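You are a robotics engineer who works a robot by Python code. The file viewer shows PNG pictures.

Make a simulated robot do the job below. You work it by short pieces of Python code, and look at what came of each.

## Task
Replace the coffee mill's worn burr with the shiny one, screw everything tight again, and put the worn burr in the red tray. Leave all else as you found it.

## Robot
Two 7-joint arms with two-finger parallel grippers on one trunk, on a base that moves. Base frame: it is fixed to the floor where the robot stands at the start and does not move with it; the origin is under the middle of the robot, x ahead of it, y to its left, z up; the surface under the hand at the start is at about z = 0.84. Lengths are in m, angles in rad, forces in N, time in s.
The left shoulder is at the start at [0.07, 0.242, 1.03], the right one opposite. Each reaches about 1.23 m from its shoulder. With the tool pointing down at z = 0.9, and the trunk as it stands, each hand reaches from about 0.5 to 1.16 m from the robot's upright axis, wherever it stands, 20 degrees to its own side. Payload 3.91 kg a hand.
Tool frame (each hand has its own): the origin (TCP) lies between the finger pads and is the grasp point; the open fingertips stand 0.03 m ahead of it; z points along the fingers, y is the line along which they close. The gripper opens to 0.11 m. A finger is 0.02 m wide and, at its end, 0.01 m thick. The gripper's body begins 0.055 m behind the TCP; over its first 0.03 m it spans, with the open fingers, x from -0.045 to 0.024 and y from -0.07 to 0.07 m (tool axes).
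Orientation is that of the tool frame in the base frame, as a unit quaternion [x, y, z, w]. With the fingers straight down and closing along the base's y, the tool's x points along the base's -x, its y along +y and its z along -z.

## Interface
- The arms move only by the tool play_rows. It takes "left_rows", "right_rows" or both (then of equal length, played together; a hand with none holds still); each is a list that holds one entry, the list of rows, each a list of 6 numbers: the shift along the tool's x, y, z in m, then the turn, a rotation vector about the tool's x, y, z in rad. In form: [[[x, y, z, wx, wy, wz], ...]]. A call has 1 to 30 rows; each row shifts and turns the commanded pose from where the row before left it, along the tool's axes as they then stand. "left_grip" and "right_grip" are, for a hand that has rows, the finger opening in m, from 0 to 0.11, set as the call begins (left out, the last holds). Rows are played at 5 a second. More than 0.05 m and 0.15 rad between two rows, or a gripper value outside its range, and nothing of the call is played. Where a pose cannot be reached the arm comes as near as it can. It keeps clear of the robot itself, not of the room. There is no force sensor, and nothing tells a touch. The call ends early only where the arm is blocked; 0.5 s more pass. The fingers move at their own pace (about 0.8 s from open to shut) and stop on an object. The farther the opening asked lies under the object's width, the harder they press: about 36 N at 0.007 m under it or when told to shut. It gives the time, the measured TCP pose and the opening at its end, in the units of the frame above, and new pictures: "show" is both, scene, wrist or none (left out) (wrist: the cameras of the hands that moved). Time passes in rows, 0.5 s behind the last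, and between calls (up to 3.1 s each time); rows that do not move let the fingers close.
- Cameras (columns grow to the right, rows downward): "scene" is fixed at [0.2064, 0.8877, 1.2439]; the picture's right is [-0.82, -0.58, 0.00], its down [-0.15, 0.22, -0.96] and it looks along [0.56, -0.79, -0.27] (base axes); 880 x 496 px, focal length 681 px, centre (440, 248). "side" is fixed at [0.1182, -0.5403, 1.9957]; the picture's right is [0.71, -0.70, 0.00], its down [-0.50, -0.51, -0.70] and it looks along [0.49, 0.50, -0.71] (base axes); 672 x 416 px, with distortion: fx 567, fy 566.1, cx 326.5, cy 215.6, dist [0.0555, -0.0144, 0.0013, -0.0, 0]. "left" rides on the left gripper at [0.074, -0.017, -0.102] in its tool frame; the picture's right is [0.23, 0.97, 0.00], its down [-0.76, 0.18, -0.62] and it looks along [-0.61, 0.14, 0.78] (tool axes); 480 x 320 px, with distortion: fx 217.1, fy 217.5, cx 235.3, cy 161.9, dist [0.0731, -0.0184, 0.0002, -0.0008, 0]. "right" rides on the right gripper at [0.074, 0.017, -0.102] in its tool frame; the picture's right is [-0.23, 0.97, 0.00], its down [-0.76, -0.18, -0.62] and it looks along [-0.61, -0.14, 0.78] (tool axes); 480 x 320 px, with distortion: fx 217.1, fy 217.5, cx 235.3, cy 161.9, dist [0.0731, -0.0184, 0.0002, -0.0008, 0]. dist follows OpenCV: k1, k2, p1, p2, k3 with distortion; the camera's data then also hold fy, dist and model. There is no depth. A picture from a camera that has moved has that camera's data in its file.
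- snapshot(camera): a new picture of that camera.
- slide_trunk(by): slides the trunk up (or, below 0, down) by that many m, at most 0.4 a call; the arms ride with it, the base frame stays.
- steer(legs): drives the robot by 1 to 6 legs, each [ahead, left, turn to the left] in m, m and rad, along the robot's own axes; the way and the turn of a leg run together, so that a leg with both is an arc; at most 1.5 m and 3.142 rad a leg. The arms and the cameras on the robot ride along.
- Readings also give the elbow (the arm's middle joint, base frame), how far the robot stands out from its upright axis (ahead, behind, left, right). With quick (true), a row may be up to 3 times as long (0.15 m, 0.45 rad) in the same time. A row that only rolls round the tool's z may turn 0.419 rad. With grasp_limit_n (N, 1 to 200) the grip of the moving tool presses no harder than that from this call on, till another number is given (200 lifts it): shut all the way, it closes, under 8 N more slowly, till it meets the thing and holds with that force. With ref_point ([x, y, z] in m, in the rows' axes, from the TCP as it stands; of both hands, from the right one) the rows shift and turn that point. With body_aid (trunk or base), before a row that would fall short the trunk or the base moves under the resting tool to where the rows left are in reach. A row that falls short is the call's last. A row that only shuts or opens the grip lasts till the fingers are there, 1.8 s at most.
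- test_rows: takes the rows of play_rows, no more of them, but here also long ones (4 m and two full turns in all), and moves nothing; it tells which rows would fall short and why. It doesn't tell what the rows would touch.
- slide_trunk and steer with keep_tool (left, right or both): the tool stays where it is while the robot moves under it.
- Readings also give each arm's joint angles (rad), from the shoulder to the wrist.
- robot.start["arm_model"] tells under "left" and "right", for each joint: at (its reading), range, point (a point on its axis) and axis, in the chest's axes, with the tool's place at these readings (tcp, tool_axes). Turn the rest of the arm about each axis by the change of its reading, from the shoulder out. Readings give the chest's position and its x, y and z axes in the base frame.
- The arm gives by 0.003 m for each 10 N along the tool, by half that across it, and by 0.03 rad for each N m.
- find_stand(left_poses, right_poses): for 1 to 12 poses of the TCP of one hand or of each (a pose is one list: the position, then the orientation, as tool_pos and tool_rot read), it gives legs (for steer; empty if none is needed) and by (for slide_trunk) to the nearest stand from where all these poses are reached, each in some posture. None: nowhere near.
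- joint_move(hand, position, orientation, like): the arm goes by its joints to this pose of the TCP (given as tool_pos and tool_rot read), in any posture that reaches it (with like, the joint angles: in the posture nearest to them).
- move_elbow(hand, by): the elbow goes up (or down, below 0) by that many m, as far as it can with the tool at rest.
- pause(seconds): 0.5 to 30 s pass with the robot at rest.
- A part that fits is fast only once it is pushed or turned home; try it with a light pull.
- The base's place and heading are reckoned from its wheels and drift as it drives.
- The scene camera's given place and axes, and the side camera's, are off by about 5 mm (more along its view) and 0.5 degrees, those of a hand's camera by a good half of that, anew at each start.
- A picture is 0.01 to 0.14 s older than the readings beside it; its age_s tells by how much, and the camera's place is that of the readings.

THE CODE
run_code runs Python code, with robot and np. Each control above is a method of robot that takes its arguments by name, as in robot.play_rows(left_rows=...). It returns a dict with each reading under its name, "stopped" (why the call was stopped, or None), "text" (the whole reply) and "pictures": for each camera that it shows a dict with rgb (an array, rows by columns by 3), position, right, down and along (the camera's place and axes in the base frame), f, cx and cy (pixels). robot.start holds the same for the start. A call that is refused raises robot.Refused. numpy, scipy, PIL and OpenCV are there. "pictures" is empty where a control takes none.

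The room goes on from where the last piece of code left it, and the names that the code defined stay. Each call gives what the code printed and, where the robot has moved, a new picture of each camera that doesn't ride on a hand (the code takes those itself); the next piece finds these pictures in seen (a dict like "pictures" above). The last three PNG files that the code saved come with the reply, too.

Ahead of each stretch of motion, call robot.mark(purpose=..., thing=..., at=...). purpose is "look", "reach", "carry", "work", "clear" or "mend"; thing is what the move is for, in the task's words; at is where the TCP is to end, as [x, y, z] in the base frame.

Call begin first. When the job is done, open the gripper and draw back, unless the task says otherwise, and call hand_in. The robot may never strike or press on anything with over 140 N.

Request:
begin()

```text
The code runs in /workdir/runs/start0.
clock: 0.0
left_tool_pos: [0.5441, 0.3406, 1.1769]
left_tool_rot: [0.0, 1.0, 0.0, 0.0]
left_width: 0.1099
left_joint angles: [-0.091, 2.278, 0.487, 2.098, 2.34, -1.477, 0.705]
left_elbow: [0.1345, 0.6438, 1.3907]
right_tool_pos: [0.7681, -0.2633, 1.1616]
right_tool_rot: [0.001, 1.0, 0.0, -0.002]
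right_width: 0.1102
right_joint angles: [1.806, 0.789, -1.272, 1.646, -1.356, 2.012, -2.211]
right_elbow: [0.4665, -0.6034, 1.1355]
trunk travel left (down, up): [-0.475, 0.465]
robot x, y, heading: [0.0007, -0.0005, 0.002]
stands out: [0.834, 0.27, 0.743, 0.694]
chest position: [0.0082, -0.0001, 1.0293]
chest axes: [[1.0, 0.0, -0.0077], [0.0, 1.0, -0.0005], [0.0077, 0.0005, 1.0]]
at 0 s; pictures: scene, side
```

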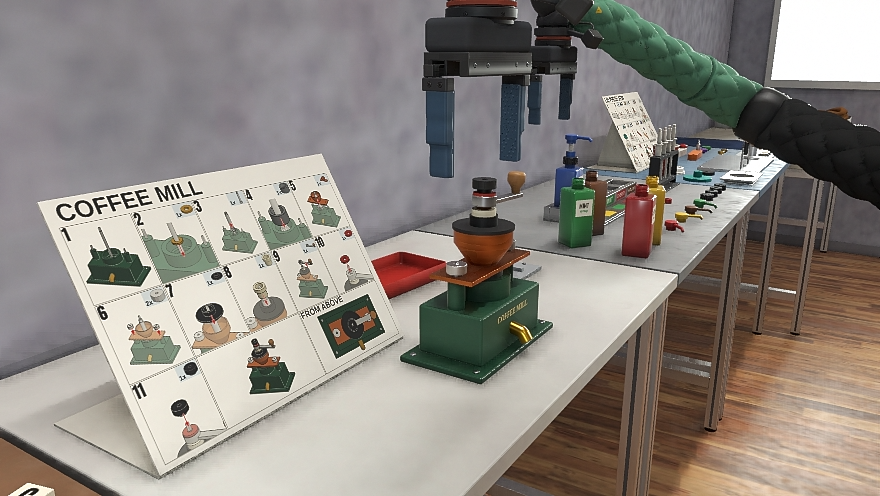

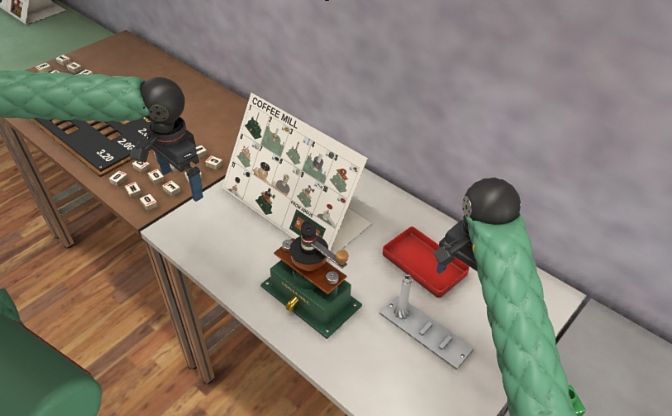

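```python
from PIL import Image
import cv2, json
print(robot.start.keys())
print(robot.start['text'])
P={}
for c in ['scene','side','left','right']:
    r=robot.snapshot(camera=c)
    P[c]=r['pictures'][c]
    print(c,{k:v for k,v in P[c].items() if k!='rgb'})
def crop(p,box,s,name):
    im=Image.fromarray(p['rgb'] if isinstance(p,dict) else p).crop(box)
    im=im.resize((int(im.width*s),int(im.height*s)),Image.BICUBIC); im.save(name)
crop(P['scene'],(30,140,420,490),3.5,'a.png')
crop(P['left'],(0,0,480,320),2.5,'b.png')
crop(P['right'],(0,0,480,320),2.5,'c.png')
```

```text
dict_keys(['stopped', 'text', 'clock', 'left_tool_pos', 'left_tool_rot', 'left_width', 'left_joint angles', 'left_elbow', 'right_tool_pos', 'right_tool_rot', 'right_width', 'right_joint angles', 'right_elbow', 'trunk travel left (down, up)', 'robot x, y, heading', 'stands out', 'chest position', 'chest axes', 'pictures', 'arm_model'])
clock: 0.0
left_tool_pos: [0.5441, 0.3406, 1.1769]
left_tool_rot: [0.0, 1.0, 0.0, 0.0]
left_width: 0.1099
left_joint angles: [-0.091, 2.278, 0.487, 2.098, 2.34, -1.477, 0.705]
left_elbow: [0.1345, 0.6438, 1.3907]
right_tool_pos: [0.7681, -0.2633, 1.1616]
right_tool_rot: [0.001, 1.0, 0.0, -0.002]
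right_width: 0.1102
right_joint angles: [1.806, 0.789, -1.272, 1.646, -1.356, 2.012, -2.211]
right_elbow: [0.4665, -0.6034, 1.1355]
trunk travel left (down, up): [-0.475, 0.465]
robot x, y, heading: [0.0007, -0.0005, 0.002]
stands out: [0.834, 0.27, 0.743, 0.694]
chest position: [0.0082, -0.0001, 1.0293]
chest axes: [[1.0, 0.0, -0.0077], [0.0, 1.0, -0.0005], [0.0077, 0.0005, 1.0]]
scene {'position': array([0.2064, 0.8877, 1.2439]), 'right': array([-0.8163, -0.5776,  0.    ]), 'down': array([-0.1531,  0.2164, -0.9642]), 'along': array([ 0.5569, -0.7871, -0.2651]), 'f': 681.4, 'cx': 440.0, 'cy': 248.0, 'age_s': 0.049}
side {'position': array([ 0.1182, -0.5403,  1.9957]), 'right': array([ 0.7123, -0.7019,  0.    ]), 'down': array([-0.4995, -0.5068, -0.7026]), 'along': array([ 0.4932,  0.5004, -0.7116]), 'f': 567.0, 'cx': 326.5, 'cy': 215.6, 'fy': 566.1, 'dist': array([ 0.0555, -0.0144,  0.0013, -0.    ,  0.    ]), 'model': 'radial', 'age_s': 0.041}
left {'position': array([0.4691, 0.3219, 1.2786]), 'right': array([-2.279e-01,  9.737e-01,  8.000e-04]), 'down': array([0.7625, 0.178 , 0.622 ]), 'along': array([ 0.6055,  0.1423, -0.783 ]), 'f': 217.1, 'cx': 235.3, 'cy': 161.9, 'fy': 217.5, 'dist': array([ 0.0731, -0.0184,  0.0002, -0.0008,  0.    ]), 'model': 'radial', 'age_s': 0.028}
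right {'position': array([ 0.695 , -0.2455,  1.2642]), 'right': array([ 0.225 ,  0.9744, -0.0017]), 'down': array([ 0.7634, -0.1752,  0.6217]), 'along': array([ 0.6054, -0.1413, -0.7833]), 'f': 217.1, 'cx': 235.3, 'cy': 161.9, 'fy': 217.5, 'dist': array([ 0.0731, -0.0184,  0.0002, -0.0008,  0.    ]), 'model': 'radial', 'age_s': 0.045}
at 0 s; pictures: a.png, b.png, c.png
```

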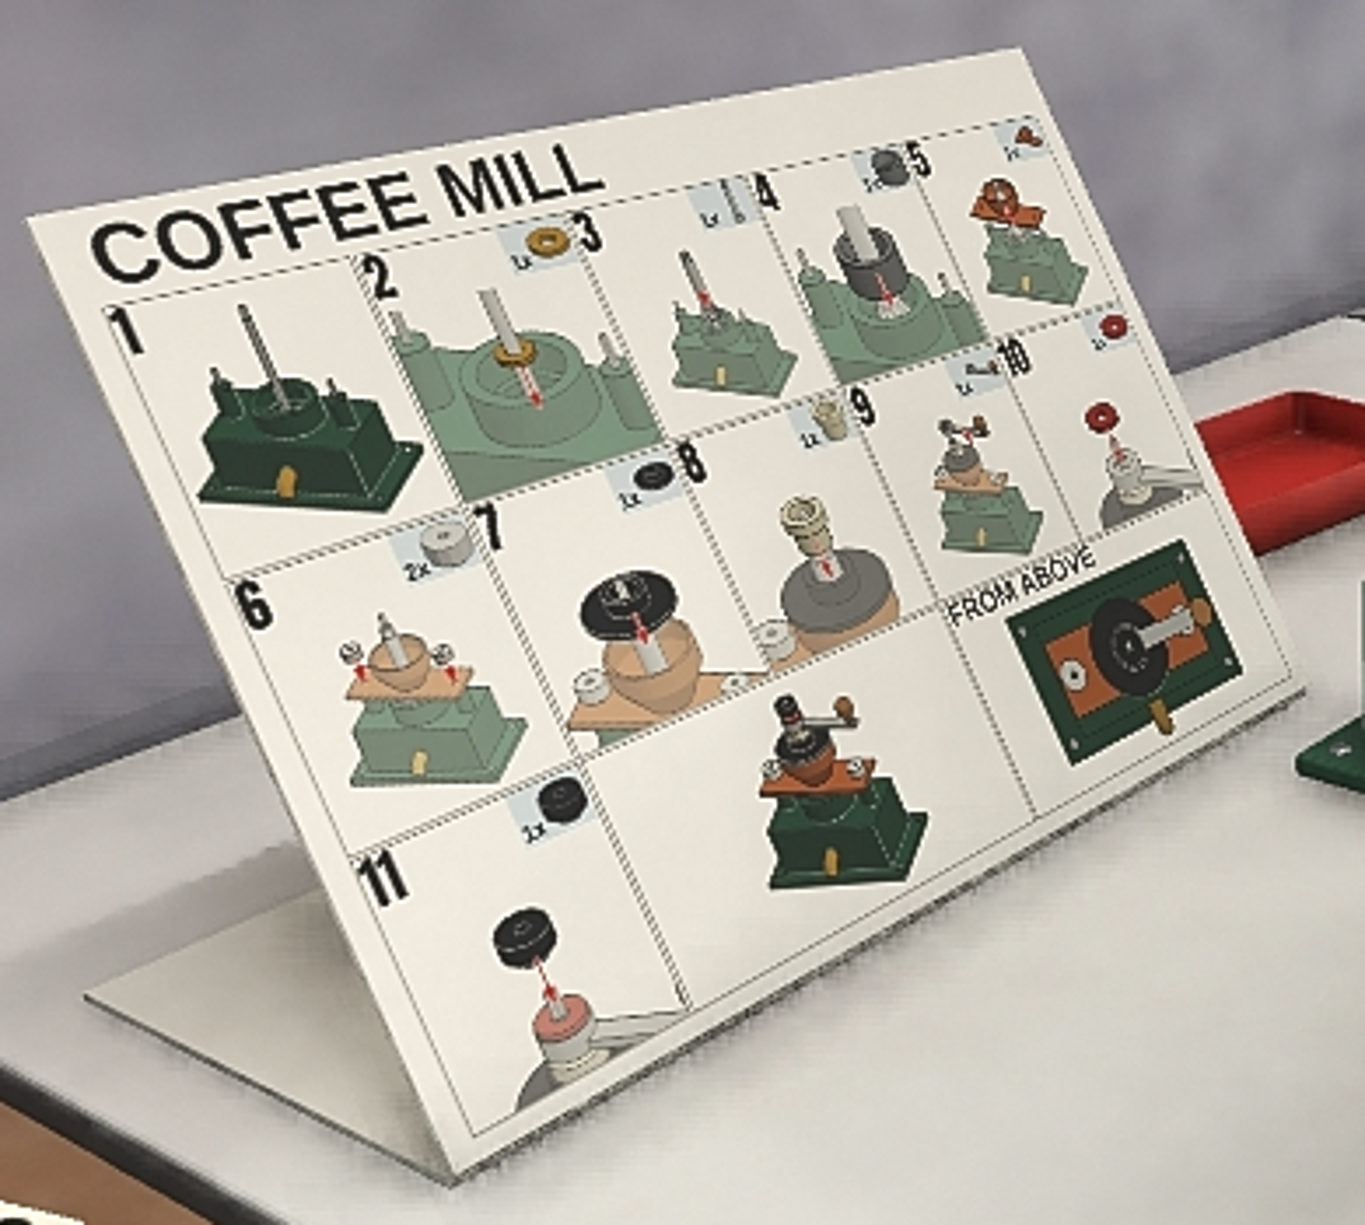

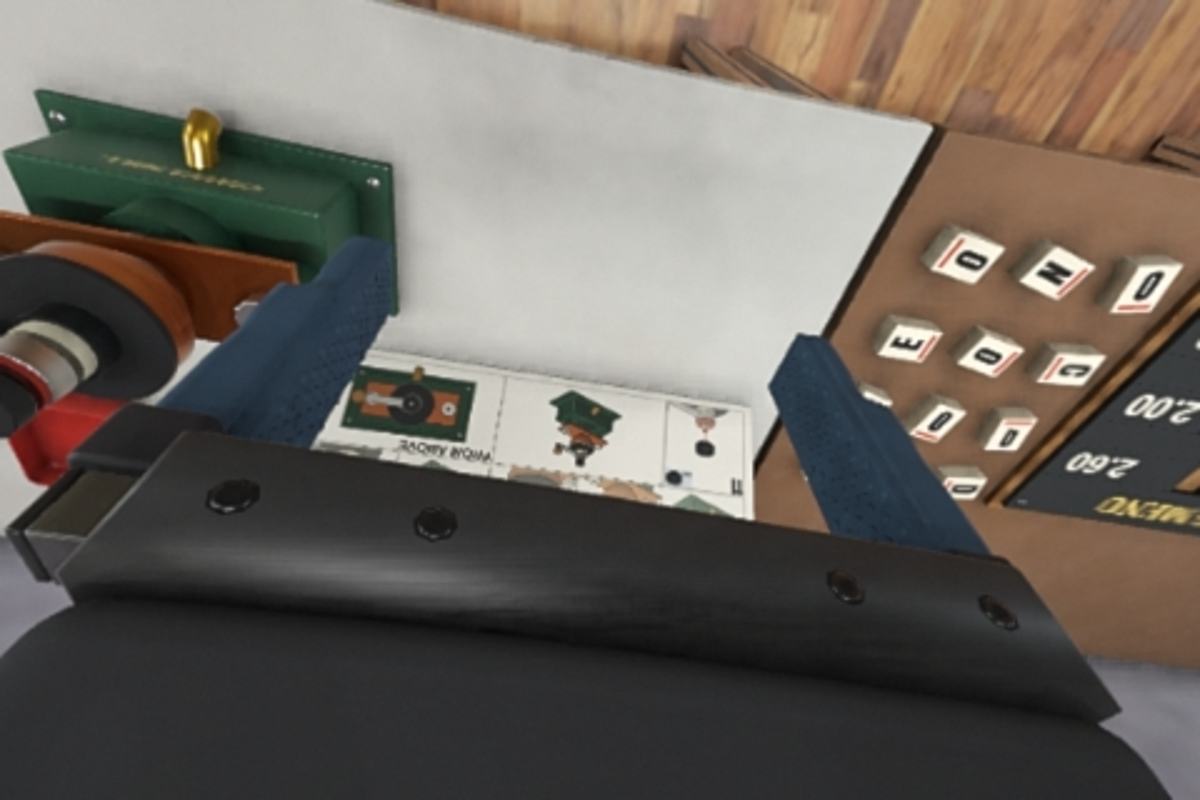

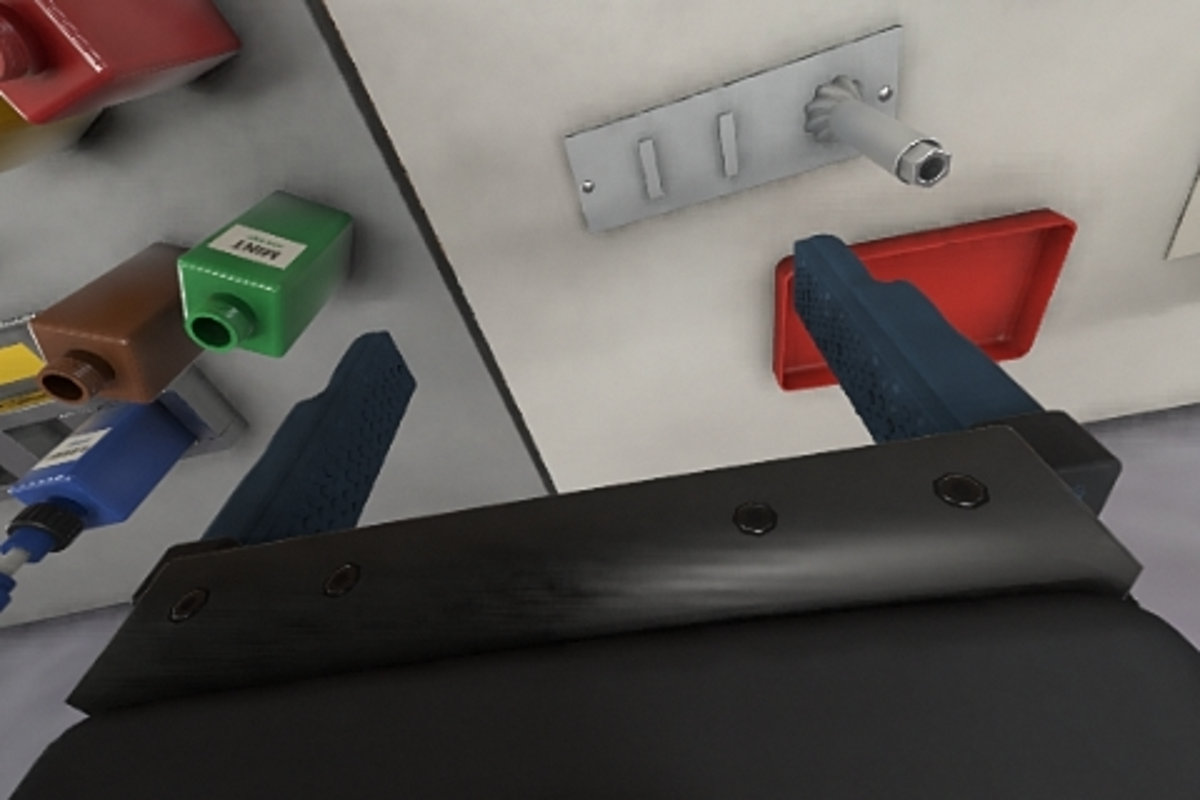

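```python
# rectify the card
src=np.float32([[38,202],[322,154],[403,338],[160,476]])
W,H=1600,1130
M=cv2.getPerspectiveTransform(src,np.float32([[0,0],[W,0],[W,H],[0,H]]))
ims=[robot.snapshot(camera='scene')['pictures']['scene']['rgb'].astype(float) for _ in range(6)]
sc=np.mean(ims,0).astype(np.uint8)
Image.fromarray(cv2.warpPerspective(sc,M,(W,H),flags=cv2.INTER_CUBIC)).save('a.png')
crop(sc,(390,160,570,390),6,'b.png')
ims=[robot.snapshot(camera='side')['pictures']['side']['rgb'].astype(float) for _ in range(6)]
sd=np.mean(ims,0).astype(np.uint8)
crop(sd,(240,200,490,380),6,'c.png')
print(robot.start['arm_model'])
```

```text
{'left': {'at': [-0.09146, 2.278, 0.48625, 2.09789, 2.34031, -1.47602, 0.70494], 'range': [[-1.15192, 2.96706], [-0.40143, 2.56563], [-2.56563, 2.56563], [0.03491, 2.51327], [-2.86234, 2.86234], [-2.00713, 2.00713], [-3.00197, 3.00197]], 'point': [[0.0621, 0.1554, 0.0013], [0.0621, 0.242, 0.0013], [0.0709, 0.3653, 0.1064], [0.1252, 0.6417, 0.362], [0.2654, 0.5575, 0.3746], [0.5233, 0.3386, 0.3461], [0.5241, 0.3386, 0.2911]], 'axis': [[0.0, -1.0, -0.0005], [0.9965, 0.0, -0.0836], [-0.0543, -0.7599, -0.6477], [0.4094, 0.5747, -0.7086], [-0.7598, 0.6447, 0.0839], [-0.6476, -0.7619, -0.0101], [-0.0147, -0.0008, 0.9999]], 'slides': [False, False, False, False, False, False, False], 'tcp': [0.5261, 0.3387, 0.1561], 'tool_axes': [[-0.9999, -0.0004, -0.0147], [-0.0004, 1.0, 0.0008], [0.0147, 0.0008, -0.9999]]}, 'right': {'at': [1.80711, 0.78837, -1.27269, 1.64532, -1.35612, 2.01236, -2.21186], 'range': [[-1.15192, 2.96706], [-0.40143, 2.56563], [-2.56563, 2.56563], [0.03491, 2.51327], [-2.86234, 2.86234], [-2.00713, 2.00713], [-3.00197, 3.00197]], 'point': [[0.0621, -0.1563, 0.0011], [0.0621, -0.243, 0.0011], [0.173, -0.358, 0.0287], [0.4538, -0.6016,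 0.1097], [0.5661, -0.5102, 0.1868], [0.7475, -0.2642, 0.3345], [0.7483, -0.2642, 0.2795]], 'axis': [[0.0, -1.0, -0.0005], [0.2416, 0.0004, -0.9704], [0.6841, -0.7093, 0.17], [-0.4331, -0.2074, 0.8772], [0.5343, 0.7247, 0.4352], [-0.8015, 0.5979, -0.0116], [0.0145, 0.0001, -0.9999]], 'slides': [False, False, False, False, False, False, False], 'tcp': [0.7502, -0.2642, 0.1445], 'tool_axes': [[-0.9999, -0.0001, -0.0145], [-0.0001, 1.0, 0.0001], [0.0145, 0.0001, -0.9999]]}}
at 0 s; pictures: a.png, b.png, c.png
```

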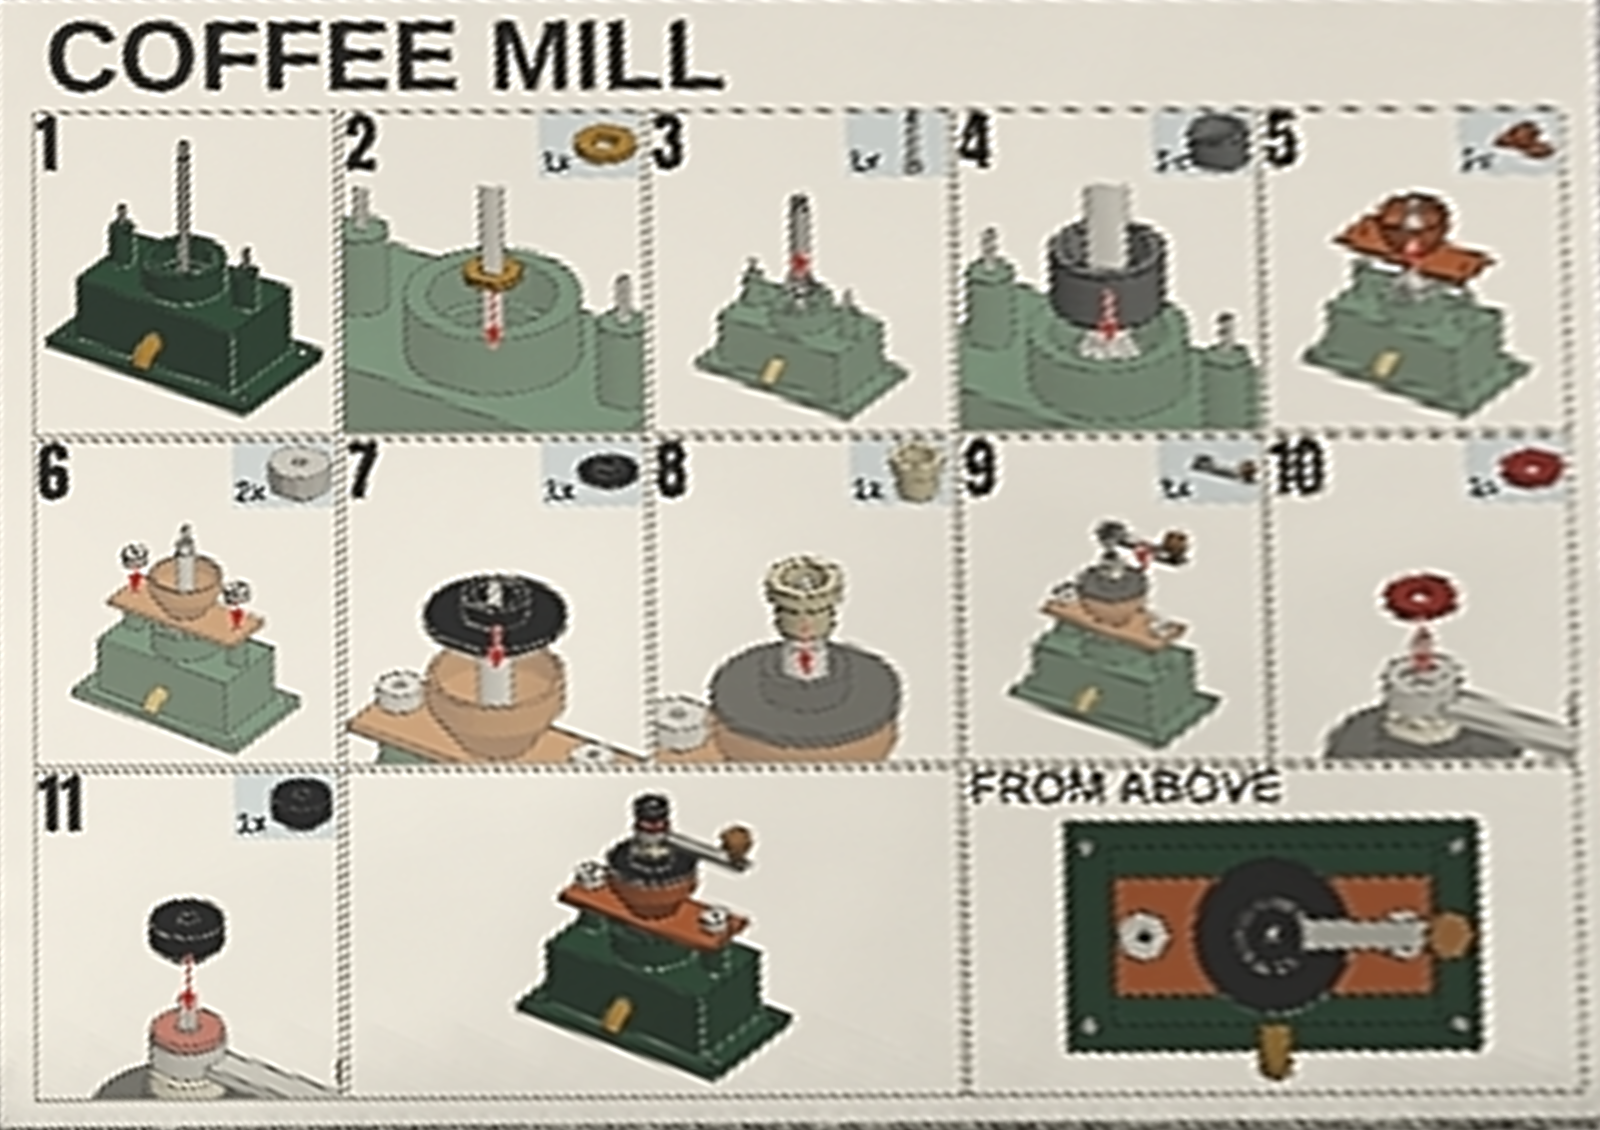

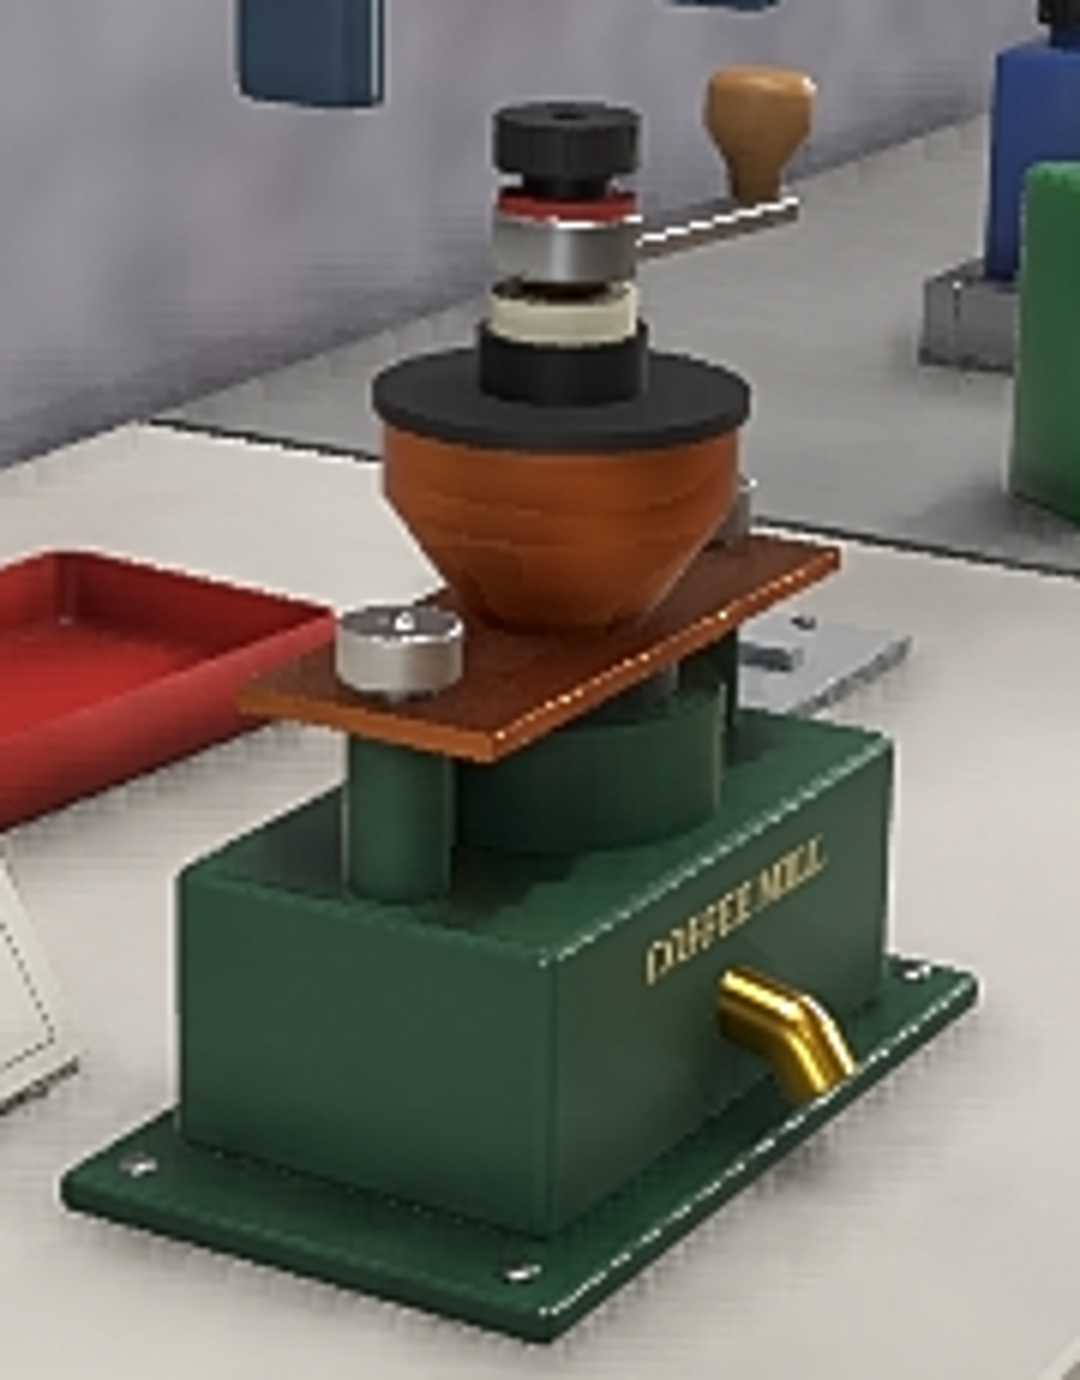

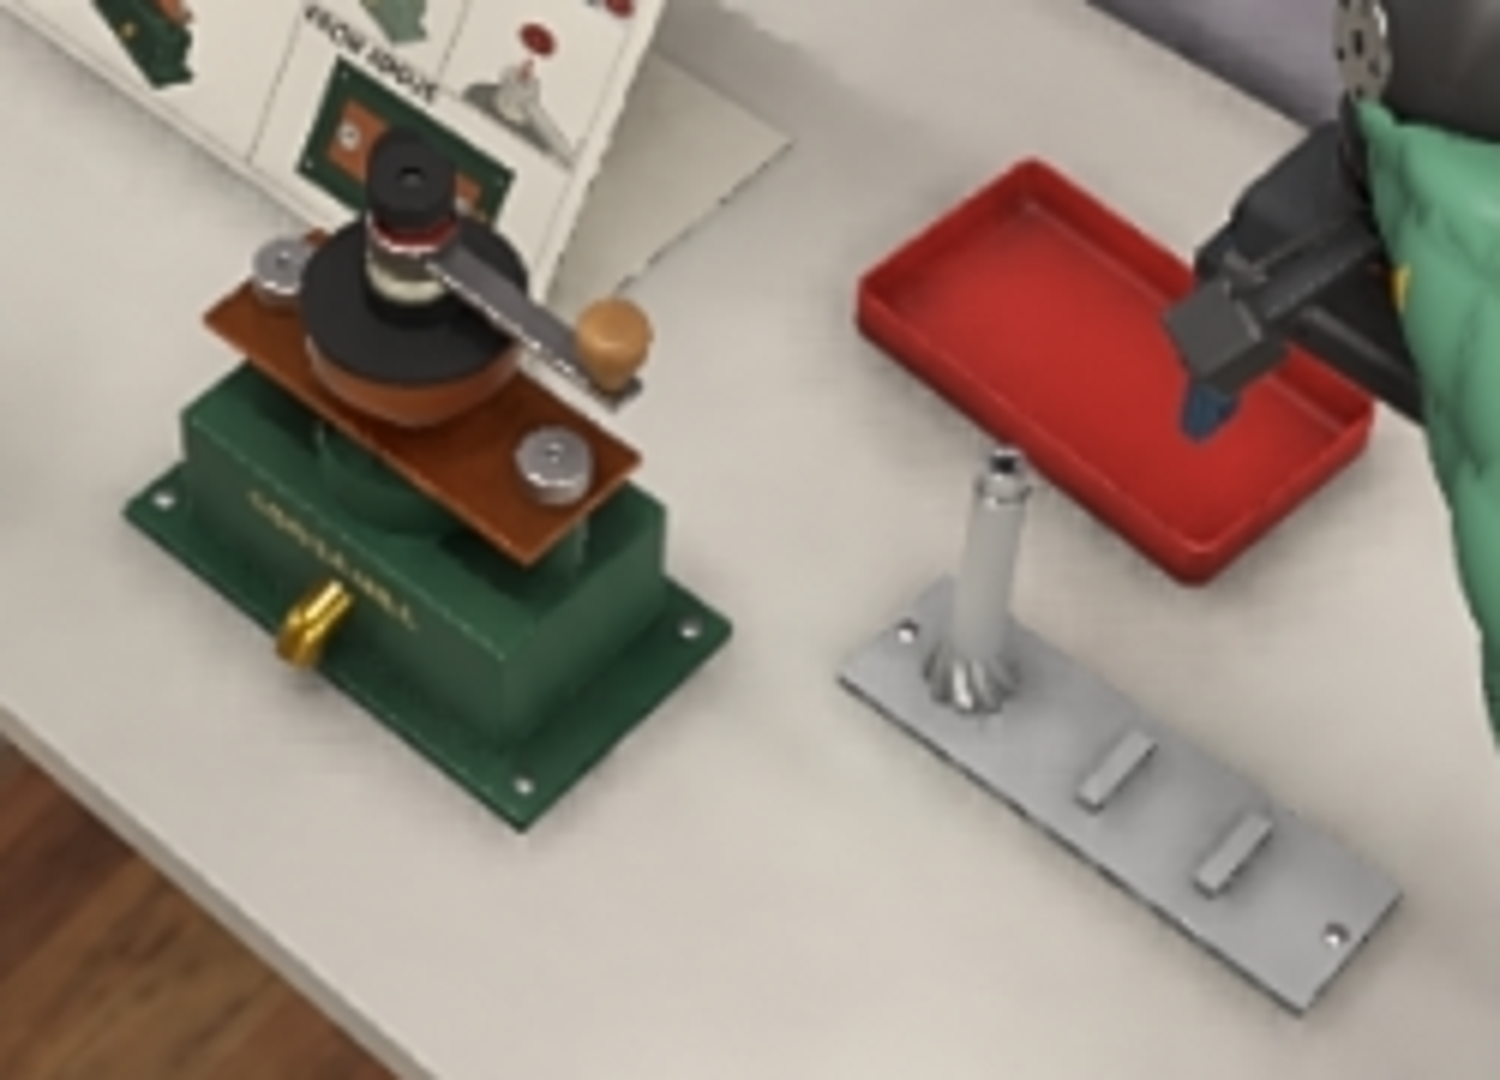

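```python
from scipy.spatial.transform import Rotation as Rot
from scipy.optimize import least_squares
def Kd(p):
    K=np.array([[p['f'],0,p['cx']],[0,p.get('fy',p['f']),p['cy']],[0,0,1.]])
    return K,np.array(p.get('dist',np.zeros(5)),float)
def Rc(p):
    R=np.array([p['right'],p['down'],p['along']],float)
    U,_,Vt=np.linalg.svd(R); return U@Vt
def proj(p,X):
    X=np.atleast_2d(np.array(X,float)); K,d=Kd(p)
    Xc=(X-p['position'])@Rc(p).T
    uv,_=cv2.projectPoints(Xc,np.zeros(3),np.zeros(3),K,d)
    return uv.reshape(-1,2)
def ray(p,uv):
    K,d=Kd(p)
    n=cv2.undistortPointsIter(np.array(uv,float).reshape(1,1,2),K,d,None,None,(3,50,1e-9)).ravel()
    v=Rc(p).T@np.array([n[0],n[1],1]); return v/np.linalg.norm(v)
def onz(p,uv,z):
    v=ray(p,uv); o=np.array(p['position']); return o+v*(z-o[2])/v[2]
def tri(obs):
    A=np.zeros((3,3));b=np.zeros(3)
    for p,uv in obs:
        v=ray(p,uv);M=np.eye(3)-np.outer(v,v);A+=M;b+=M@p['position']
    X=np.linalg.solve(A,b)
    return X,[np.round(proj(p,X)[0]-uv,1) for p,uv in obs]
np.set_printoptions(precision=4,suppress=True)
# crop coords -> pixel coords (pixel centre convention)
def cs(x,y): return np.array([390+x/6-.5,160+y/6-.5])
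def cd(x,y): return np.array([240+x/6-.5,200+y/6-.5])
def ch(x,y): return np.array([x/2.5-.5,y/2.5-.5])
S,D,L,R_=P['scene'],P['side'],P['left'],P['right']
pts={'knobtop':[(S,cs(567,114)),(D,cd(410,176))],
'nutL':[(S,cs(403,620)),(D,cd(284,262))],
'handle':[(S,cs(760,76)),(D,cd(615,328))],
'screwFL':[(S,cs(519,1272)),(D,cd(163,498)),(L,ch(373,182))],
'screwFR':[(S,cs(914,970)),(D,cd(524,785)),(L,ch(57,117))],
'plateFL':[(S,cs(495,738)),(D,cd(205,316)),(L,ch(297,264))],
'plateFR':[(S,cs(838,550)),(D,cd(527,556))],
'burrtop':[(D,cd(1006,463)),(R_,ch(932,168))],
'hs1':[(D,cd(906,631)),(R_,ch(885,93))],
'hs2':[(D,cd(1336,935)),(R_,ch(588,187)),(S,cs(804,622))],
}
for k,v in pts.items(): print(k,*tri(v))
for k,uv in {'trayA':(1030,160),'trayB':(858,288),'trayC':(1195,565),'trayD':(1378,405)}.items(): print(k,onz(D,cd(*uv),0.865))
for k,uv in {'e1':(141,234),'e2':(345,414),'e3':(588,296),'e4':(372,228)}.items(): print(k,onz(D,uv,0.84))
for k,uv in {'cardL':(160,476),'cardR':(403,340),'cardback':(54,425)}.items(): print(k,onz(S,uv,0.84))
print(tri([(S,(322,154)),(D,(367,159))]),tri([(S,(38,202)),(D,(251,93))]))
```

```text
knobtop [0.6903 0.0984 1.0879] [array([0.5, 0.4]), array([ 0.1, -0.4])]
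nutL [0.6862 0.1707 0.9861] [array([0.4, 0.3]), array([ 0.1, -0.2])]
handle [ 0.6955 -0.0021  1.0826] [array([0.8, 0.7]), array([ 0.2, -0.7])]
screwFL [0.6325 0.1975 0.855 ] [array([3.2, 0.2]), array([-0.2,  0.6]), array([1.4, 3.1])]
screwFR [ 0.6425 -0.0076  0.8543] [array([2.6, 1.5]), array([-0.5, -0.1]), array([0.4, 3.3])]
plateFL [0.6511 0.1837 0.9674] [array([1.9, 1.5]), array([-1. ,  0.7]), array([-0.2,  4. ])]
plateFR [0.6632 0.0093 0.9685] [array([0.7, 0.5]), array([ 0.2, -0.6])]
burrtop [ 0.8065 -0.1026  0.99  ] [array([0.9, 1.7]), array([4.2, 0.4])]
hs1 [ 0.8036 -0.0712  0.8561] [array([1.3, 1.4]), array([ 3.3, -0.6])]
hs2 [ 0.8175 -0.2714  0.8542] [array([1., 0.]), array([2.3, 1.2]), array([2.3, 0.6])]
trayA [1.0389 0.0625 0.865 ]
trayB [0.9241 0.0658 0.865 ]
trayC [ 0.9087 -0.1311  0.865 ]
trayD [ 1.0322 -0.1336  0.865 ]
e1 [0.5045 0.5811 0.84  ]
e2 [ 0.5324 -0.1758  0.84  ]
e3 [ 1.1851 -0.3839  0.84  ]
e4 [0.9757 0.1481 0.84  ]
cardL [0.7844 0.5596 0.84  ]
cardR [0.7996 0.1453 0.84  ]
cardback [0.9738 0.5714 0.84  ]
(array([0.9416, 0.1541, 1.108 ]), [array([0.5, 0.5]), array([ 0. , -0.4])]) (array([0.9209, 0.5739, 1.108 ]), [array([-0.3, -0.3]), array([0. , 0.2])])
at 0 s; pictures: none, as the robot has not moved
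```

```python
def pose(r,h):
    return np.array(r[h+'_tool_pos'],float),Rot.from_quat(r[h+'_tool_rot'])
def overlay(p,box,s,lines,name,rgb=None):
    im=Image.fromarray(p['rgb'] if rgb is None else rgb).crop(box)
    im=np.array(im.resize((int(im.width*s),int(im.height*s)),Image.BICUBIC))
    cols=[(255,255,0),(0,255,255),(255,0,255),(0,255,0),(255,128,0),(255,255,255)]
    for i,Ln in enumerate(lines):
        uv=(proj(p,Ln)+.5-np.array(box[:2]))*s-.5
        if len(uv)==1: cv2.circle(im,tuple(np.round(uv[0]).astype(int)),3,cols[i%6],-1)
        else: cv2.polylines(im,[np.round(uv*16).astype(np.int32)],False,cols[i%6],1,cv2.LINE_AA,4)
    if name: Image.fromarray(im).save(name)
    return im
def boxl(lo,hi):
    x0,y0,z0=lo;x1,y1,z1=hi
    return np.array([[x0,y0,z0],[x1,y0,z0],[x1,y1,z0],[x0,y1,z0],[x0,y0,z0],[x0,y0,z1],[x1,y0,z1],[x1,y0,z0],[x1,y0,z1],[x1,y1,z1],[x1,y1,z0],[x1,y1,z1],[x0,y1,z1],[x0,y1,z0],[x0,y1,z1],[x0,y0,z1]])
def circ(c,r,n=60):
    t=np.linspace(0,2*np.pi,n); return np.array(c)+r*np.c_[np.cos(t),np.sin(t),0*t]
pl,Rl=pose(robot.start,'left'); pr,Rr=pose(robot.start,'right')
def fingers(p,R,w):
    return [R.apply(boxl((-.01,w/2,-.0),(.01,w/2+.01,.03)))+p,R.apply(boxl((-.01,-w/2-.01,-.0),(.01,-w/2,.03)))+p]
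overlay(S,(400,0,620,200),6,fingers(pl,Rl,.11)+[Rl.apply(boxl((-.045,-.07,-.085),(.024,.07,-.055)))+pl]+fingers(pr,Rr,.11),'a.png',sc)
overlay(R_,(0,0,480,320),3,fingers(pr,Rr,.11),'b.png')
overlay(D,(110,60,230,210),8,fingers(pl,Rl,.11)+[Rl.apply(boxl((-.045,-.07,-.085),(.024,.07,-.055)))+pl],'c.png',sd)
```

```text
at 0 s; pictures: a.png, b.png, c.png
```

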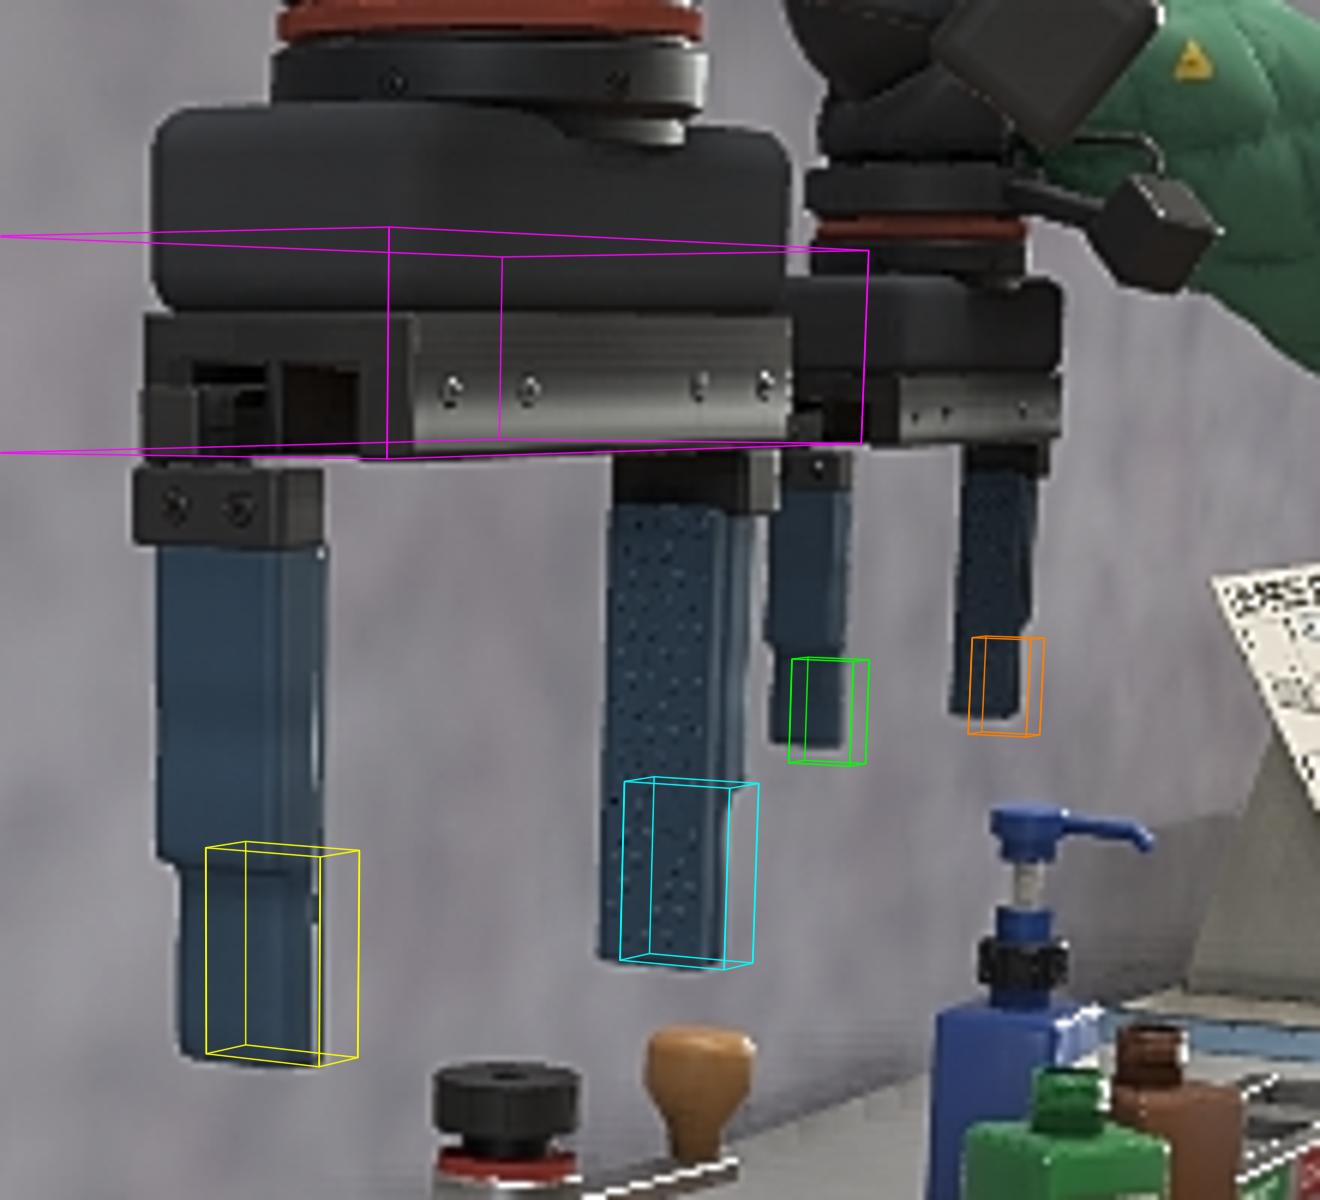

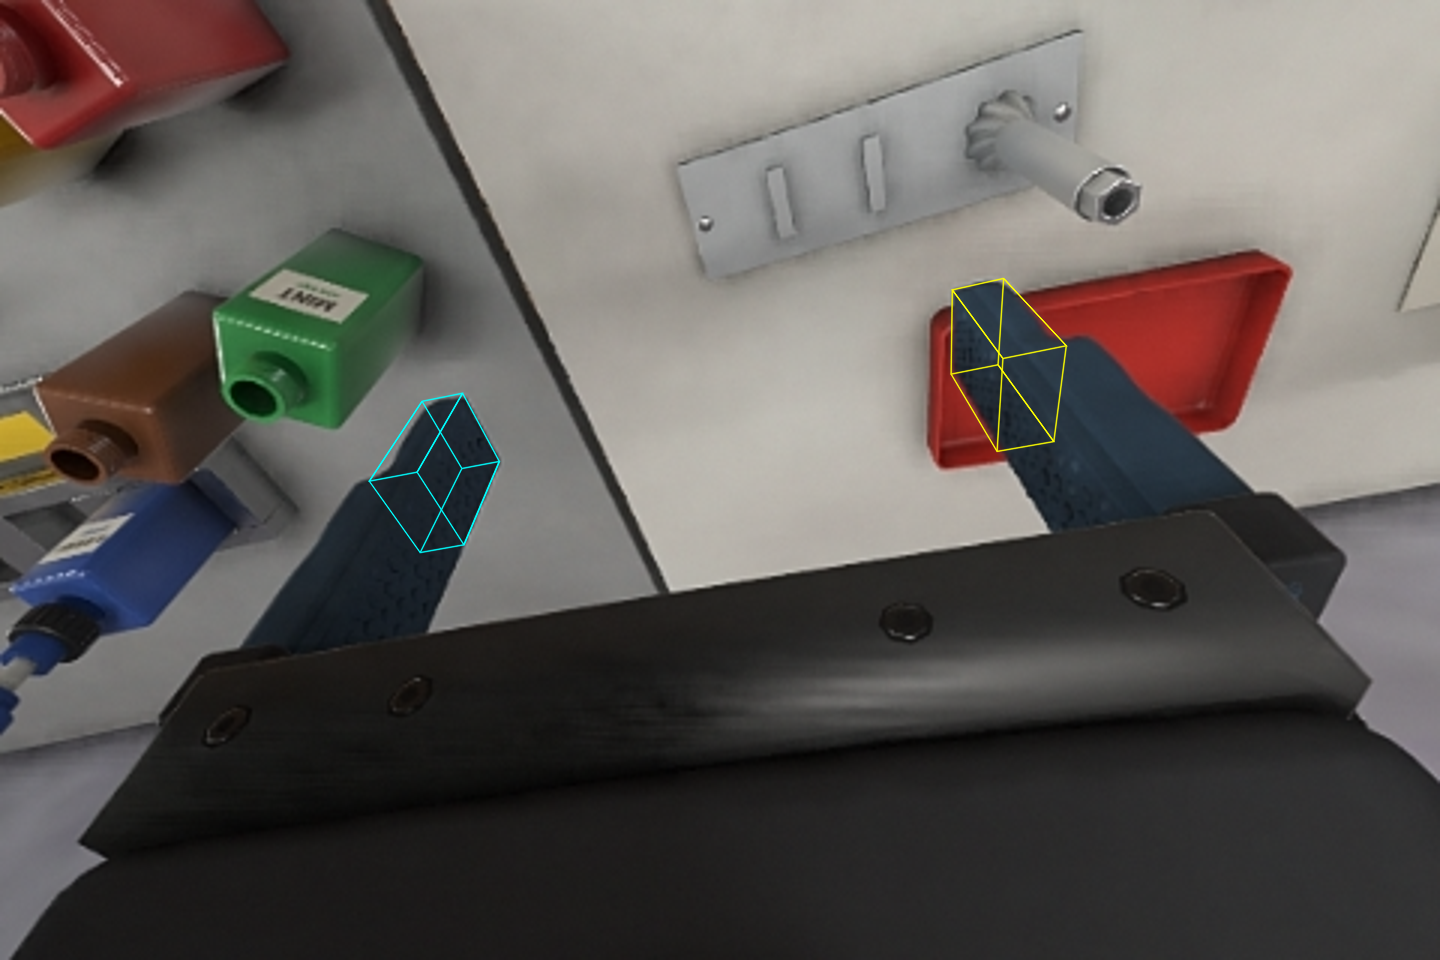

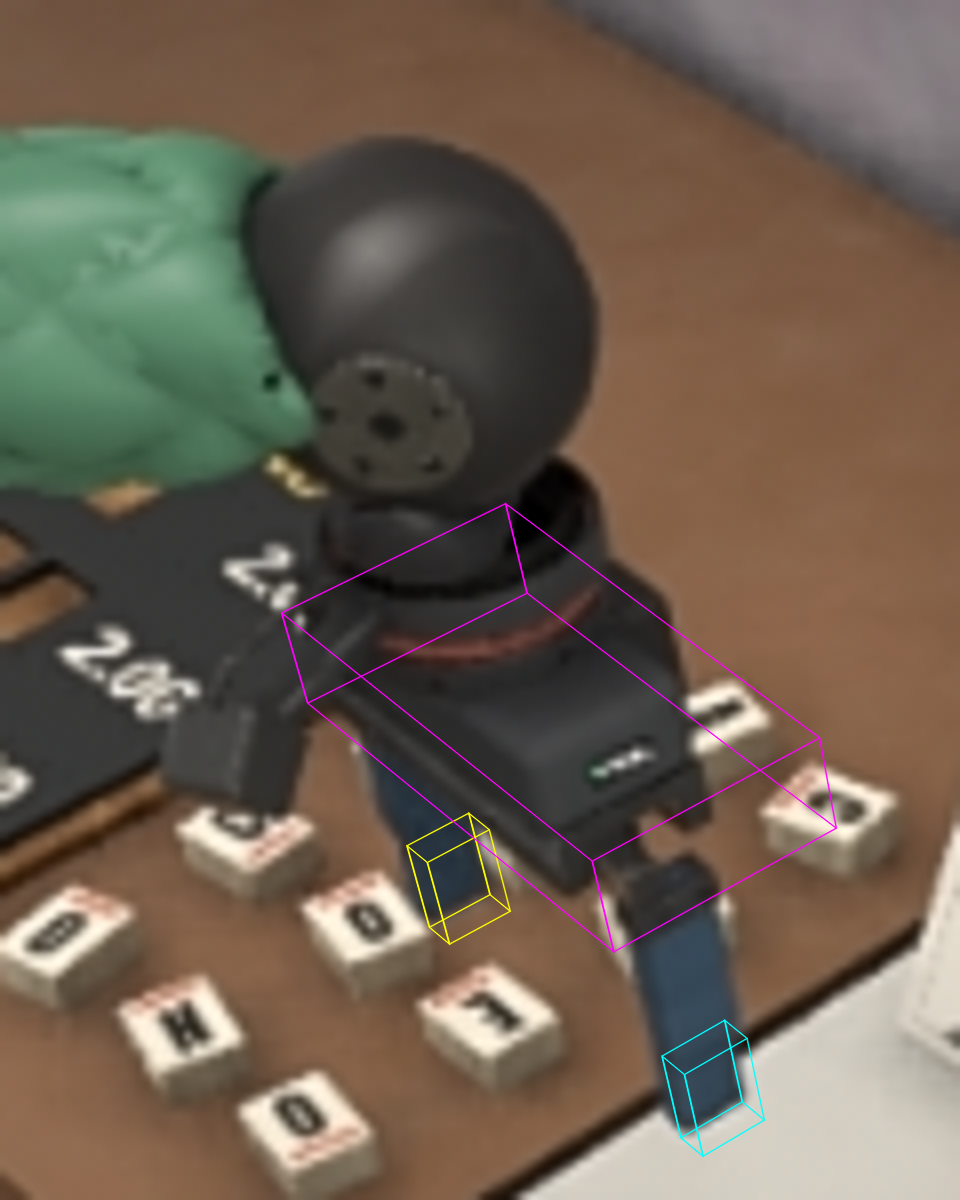

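```python
import pickle
AM=robot.start['arm_model']
R0=Rot.from_quat([0,1,0,0])
def Rdown(yaw): return Rot.from_euler('z',yaw)*R0
def yawof(R):
    x=R.apply([-1,0,0]); return np.arctan2(x[1],x[0])
def fk(h,q,chest=None):
    m=AM[h]; T=np.eye(4); pts=[]
    for i in range(7):
        a=np.array(m['axis'][i]);a=a/np.linalg.norm(a);p=np.array(m['point'][i])
        pts.append(T[:3,:3]@p+T[:3,3])
        Rm=Rot.from_rotvec(a*(q[i]-m['at'][i])).as_matrix()
        Ti=np.eye(4);Ti[:3,:3]=Rm;Ti[:3,3]=p-Rm@p;T=T@Ti
    p=T[:3,:3]@np.array(m['tcp'])+T[:3,3];Rm=T[:3,:3]@np.array(m['tool_axes']).T
    r=chest or robot.start
    C=np.array(r['chest axes']).T;c=np.array(r['chest position'])
    return C@p+c,Rot.from_matrix(C@Rm),[C@x+c for x in pts]
print(fk('right',robot.start['right_joint angles'])[:1],fk('left',robot.start['left_joint angles'])[:1])
CMD={'left':[pl.copy(),Rdown(0)],'right':[pr.copy(),Rr]}
YAW={'left':0.,'right':float(yawof(Rr))}
def rows_from(h,poses):
    p,R=CMD[h];rows=[]
    for p2,R2 in poses:
        rows.append([float(x) for x in np.r_[R.inv().apply(p2-p),(R.inv()*R2).as_rotvec()]]);p,R=p2,R2
    return rows
def lin(p0,y0,p1,y1,n):
    return [(np.array(p0)+(np.array(p1)-p0)*k/n,Rdown(y0+(y1-y0)*k/n)) for k in range(1,n+1)]
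for dy in [0,-2,-4,-4.6]:
    t=robot.test_rows(right_rows=[rows_from('right',lin(pr,0,[0.69,0.098,1.14],dy,10))])
    print(dy,t['text'])
print(t.keys())
print(robot.find_stand(right_poses=[[0.69,0.098,1.3,0,1,0,0],[0.69,0.098,1.1,0,1,0,0],[0.6,-0.1,0.88,0,1,0,0]])['text'])
```

```text
(array([ 0.7594, -0.2644,  1.1677]),) (array([0.5353, 0.3386, 1.1816]),)
0 every row is in reach
-2 every row is in reach
-4 every row is in reach
-4.6 every row is in reach
dict_keys(['stopped', 'text', 'every row is in reach', 'pictures'])
legs: []
by: 0.0
at 0 s; pictures: scene, side
```

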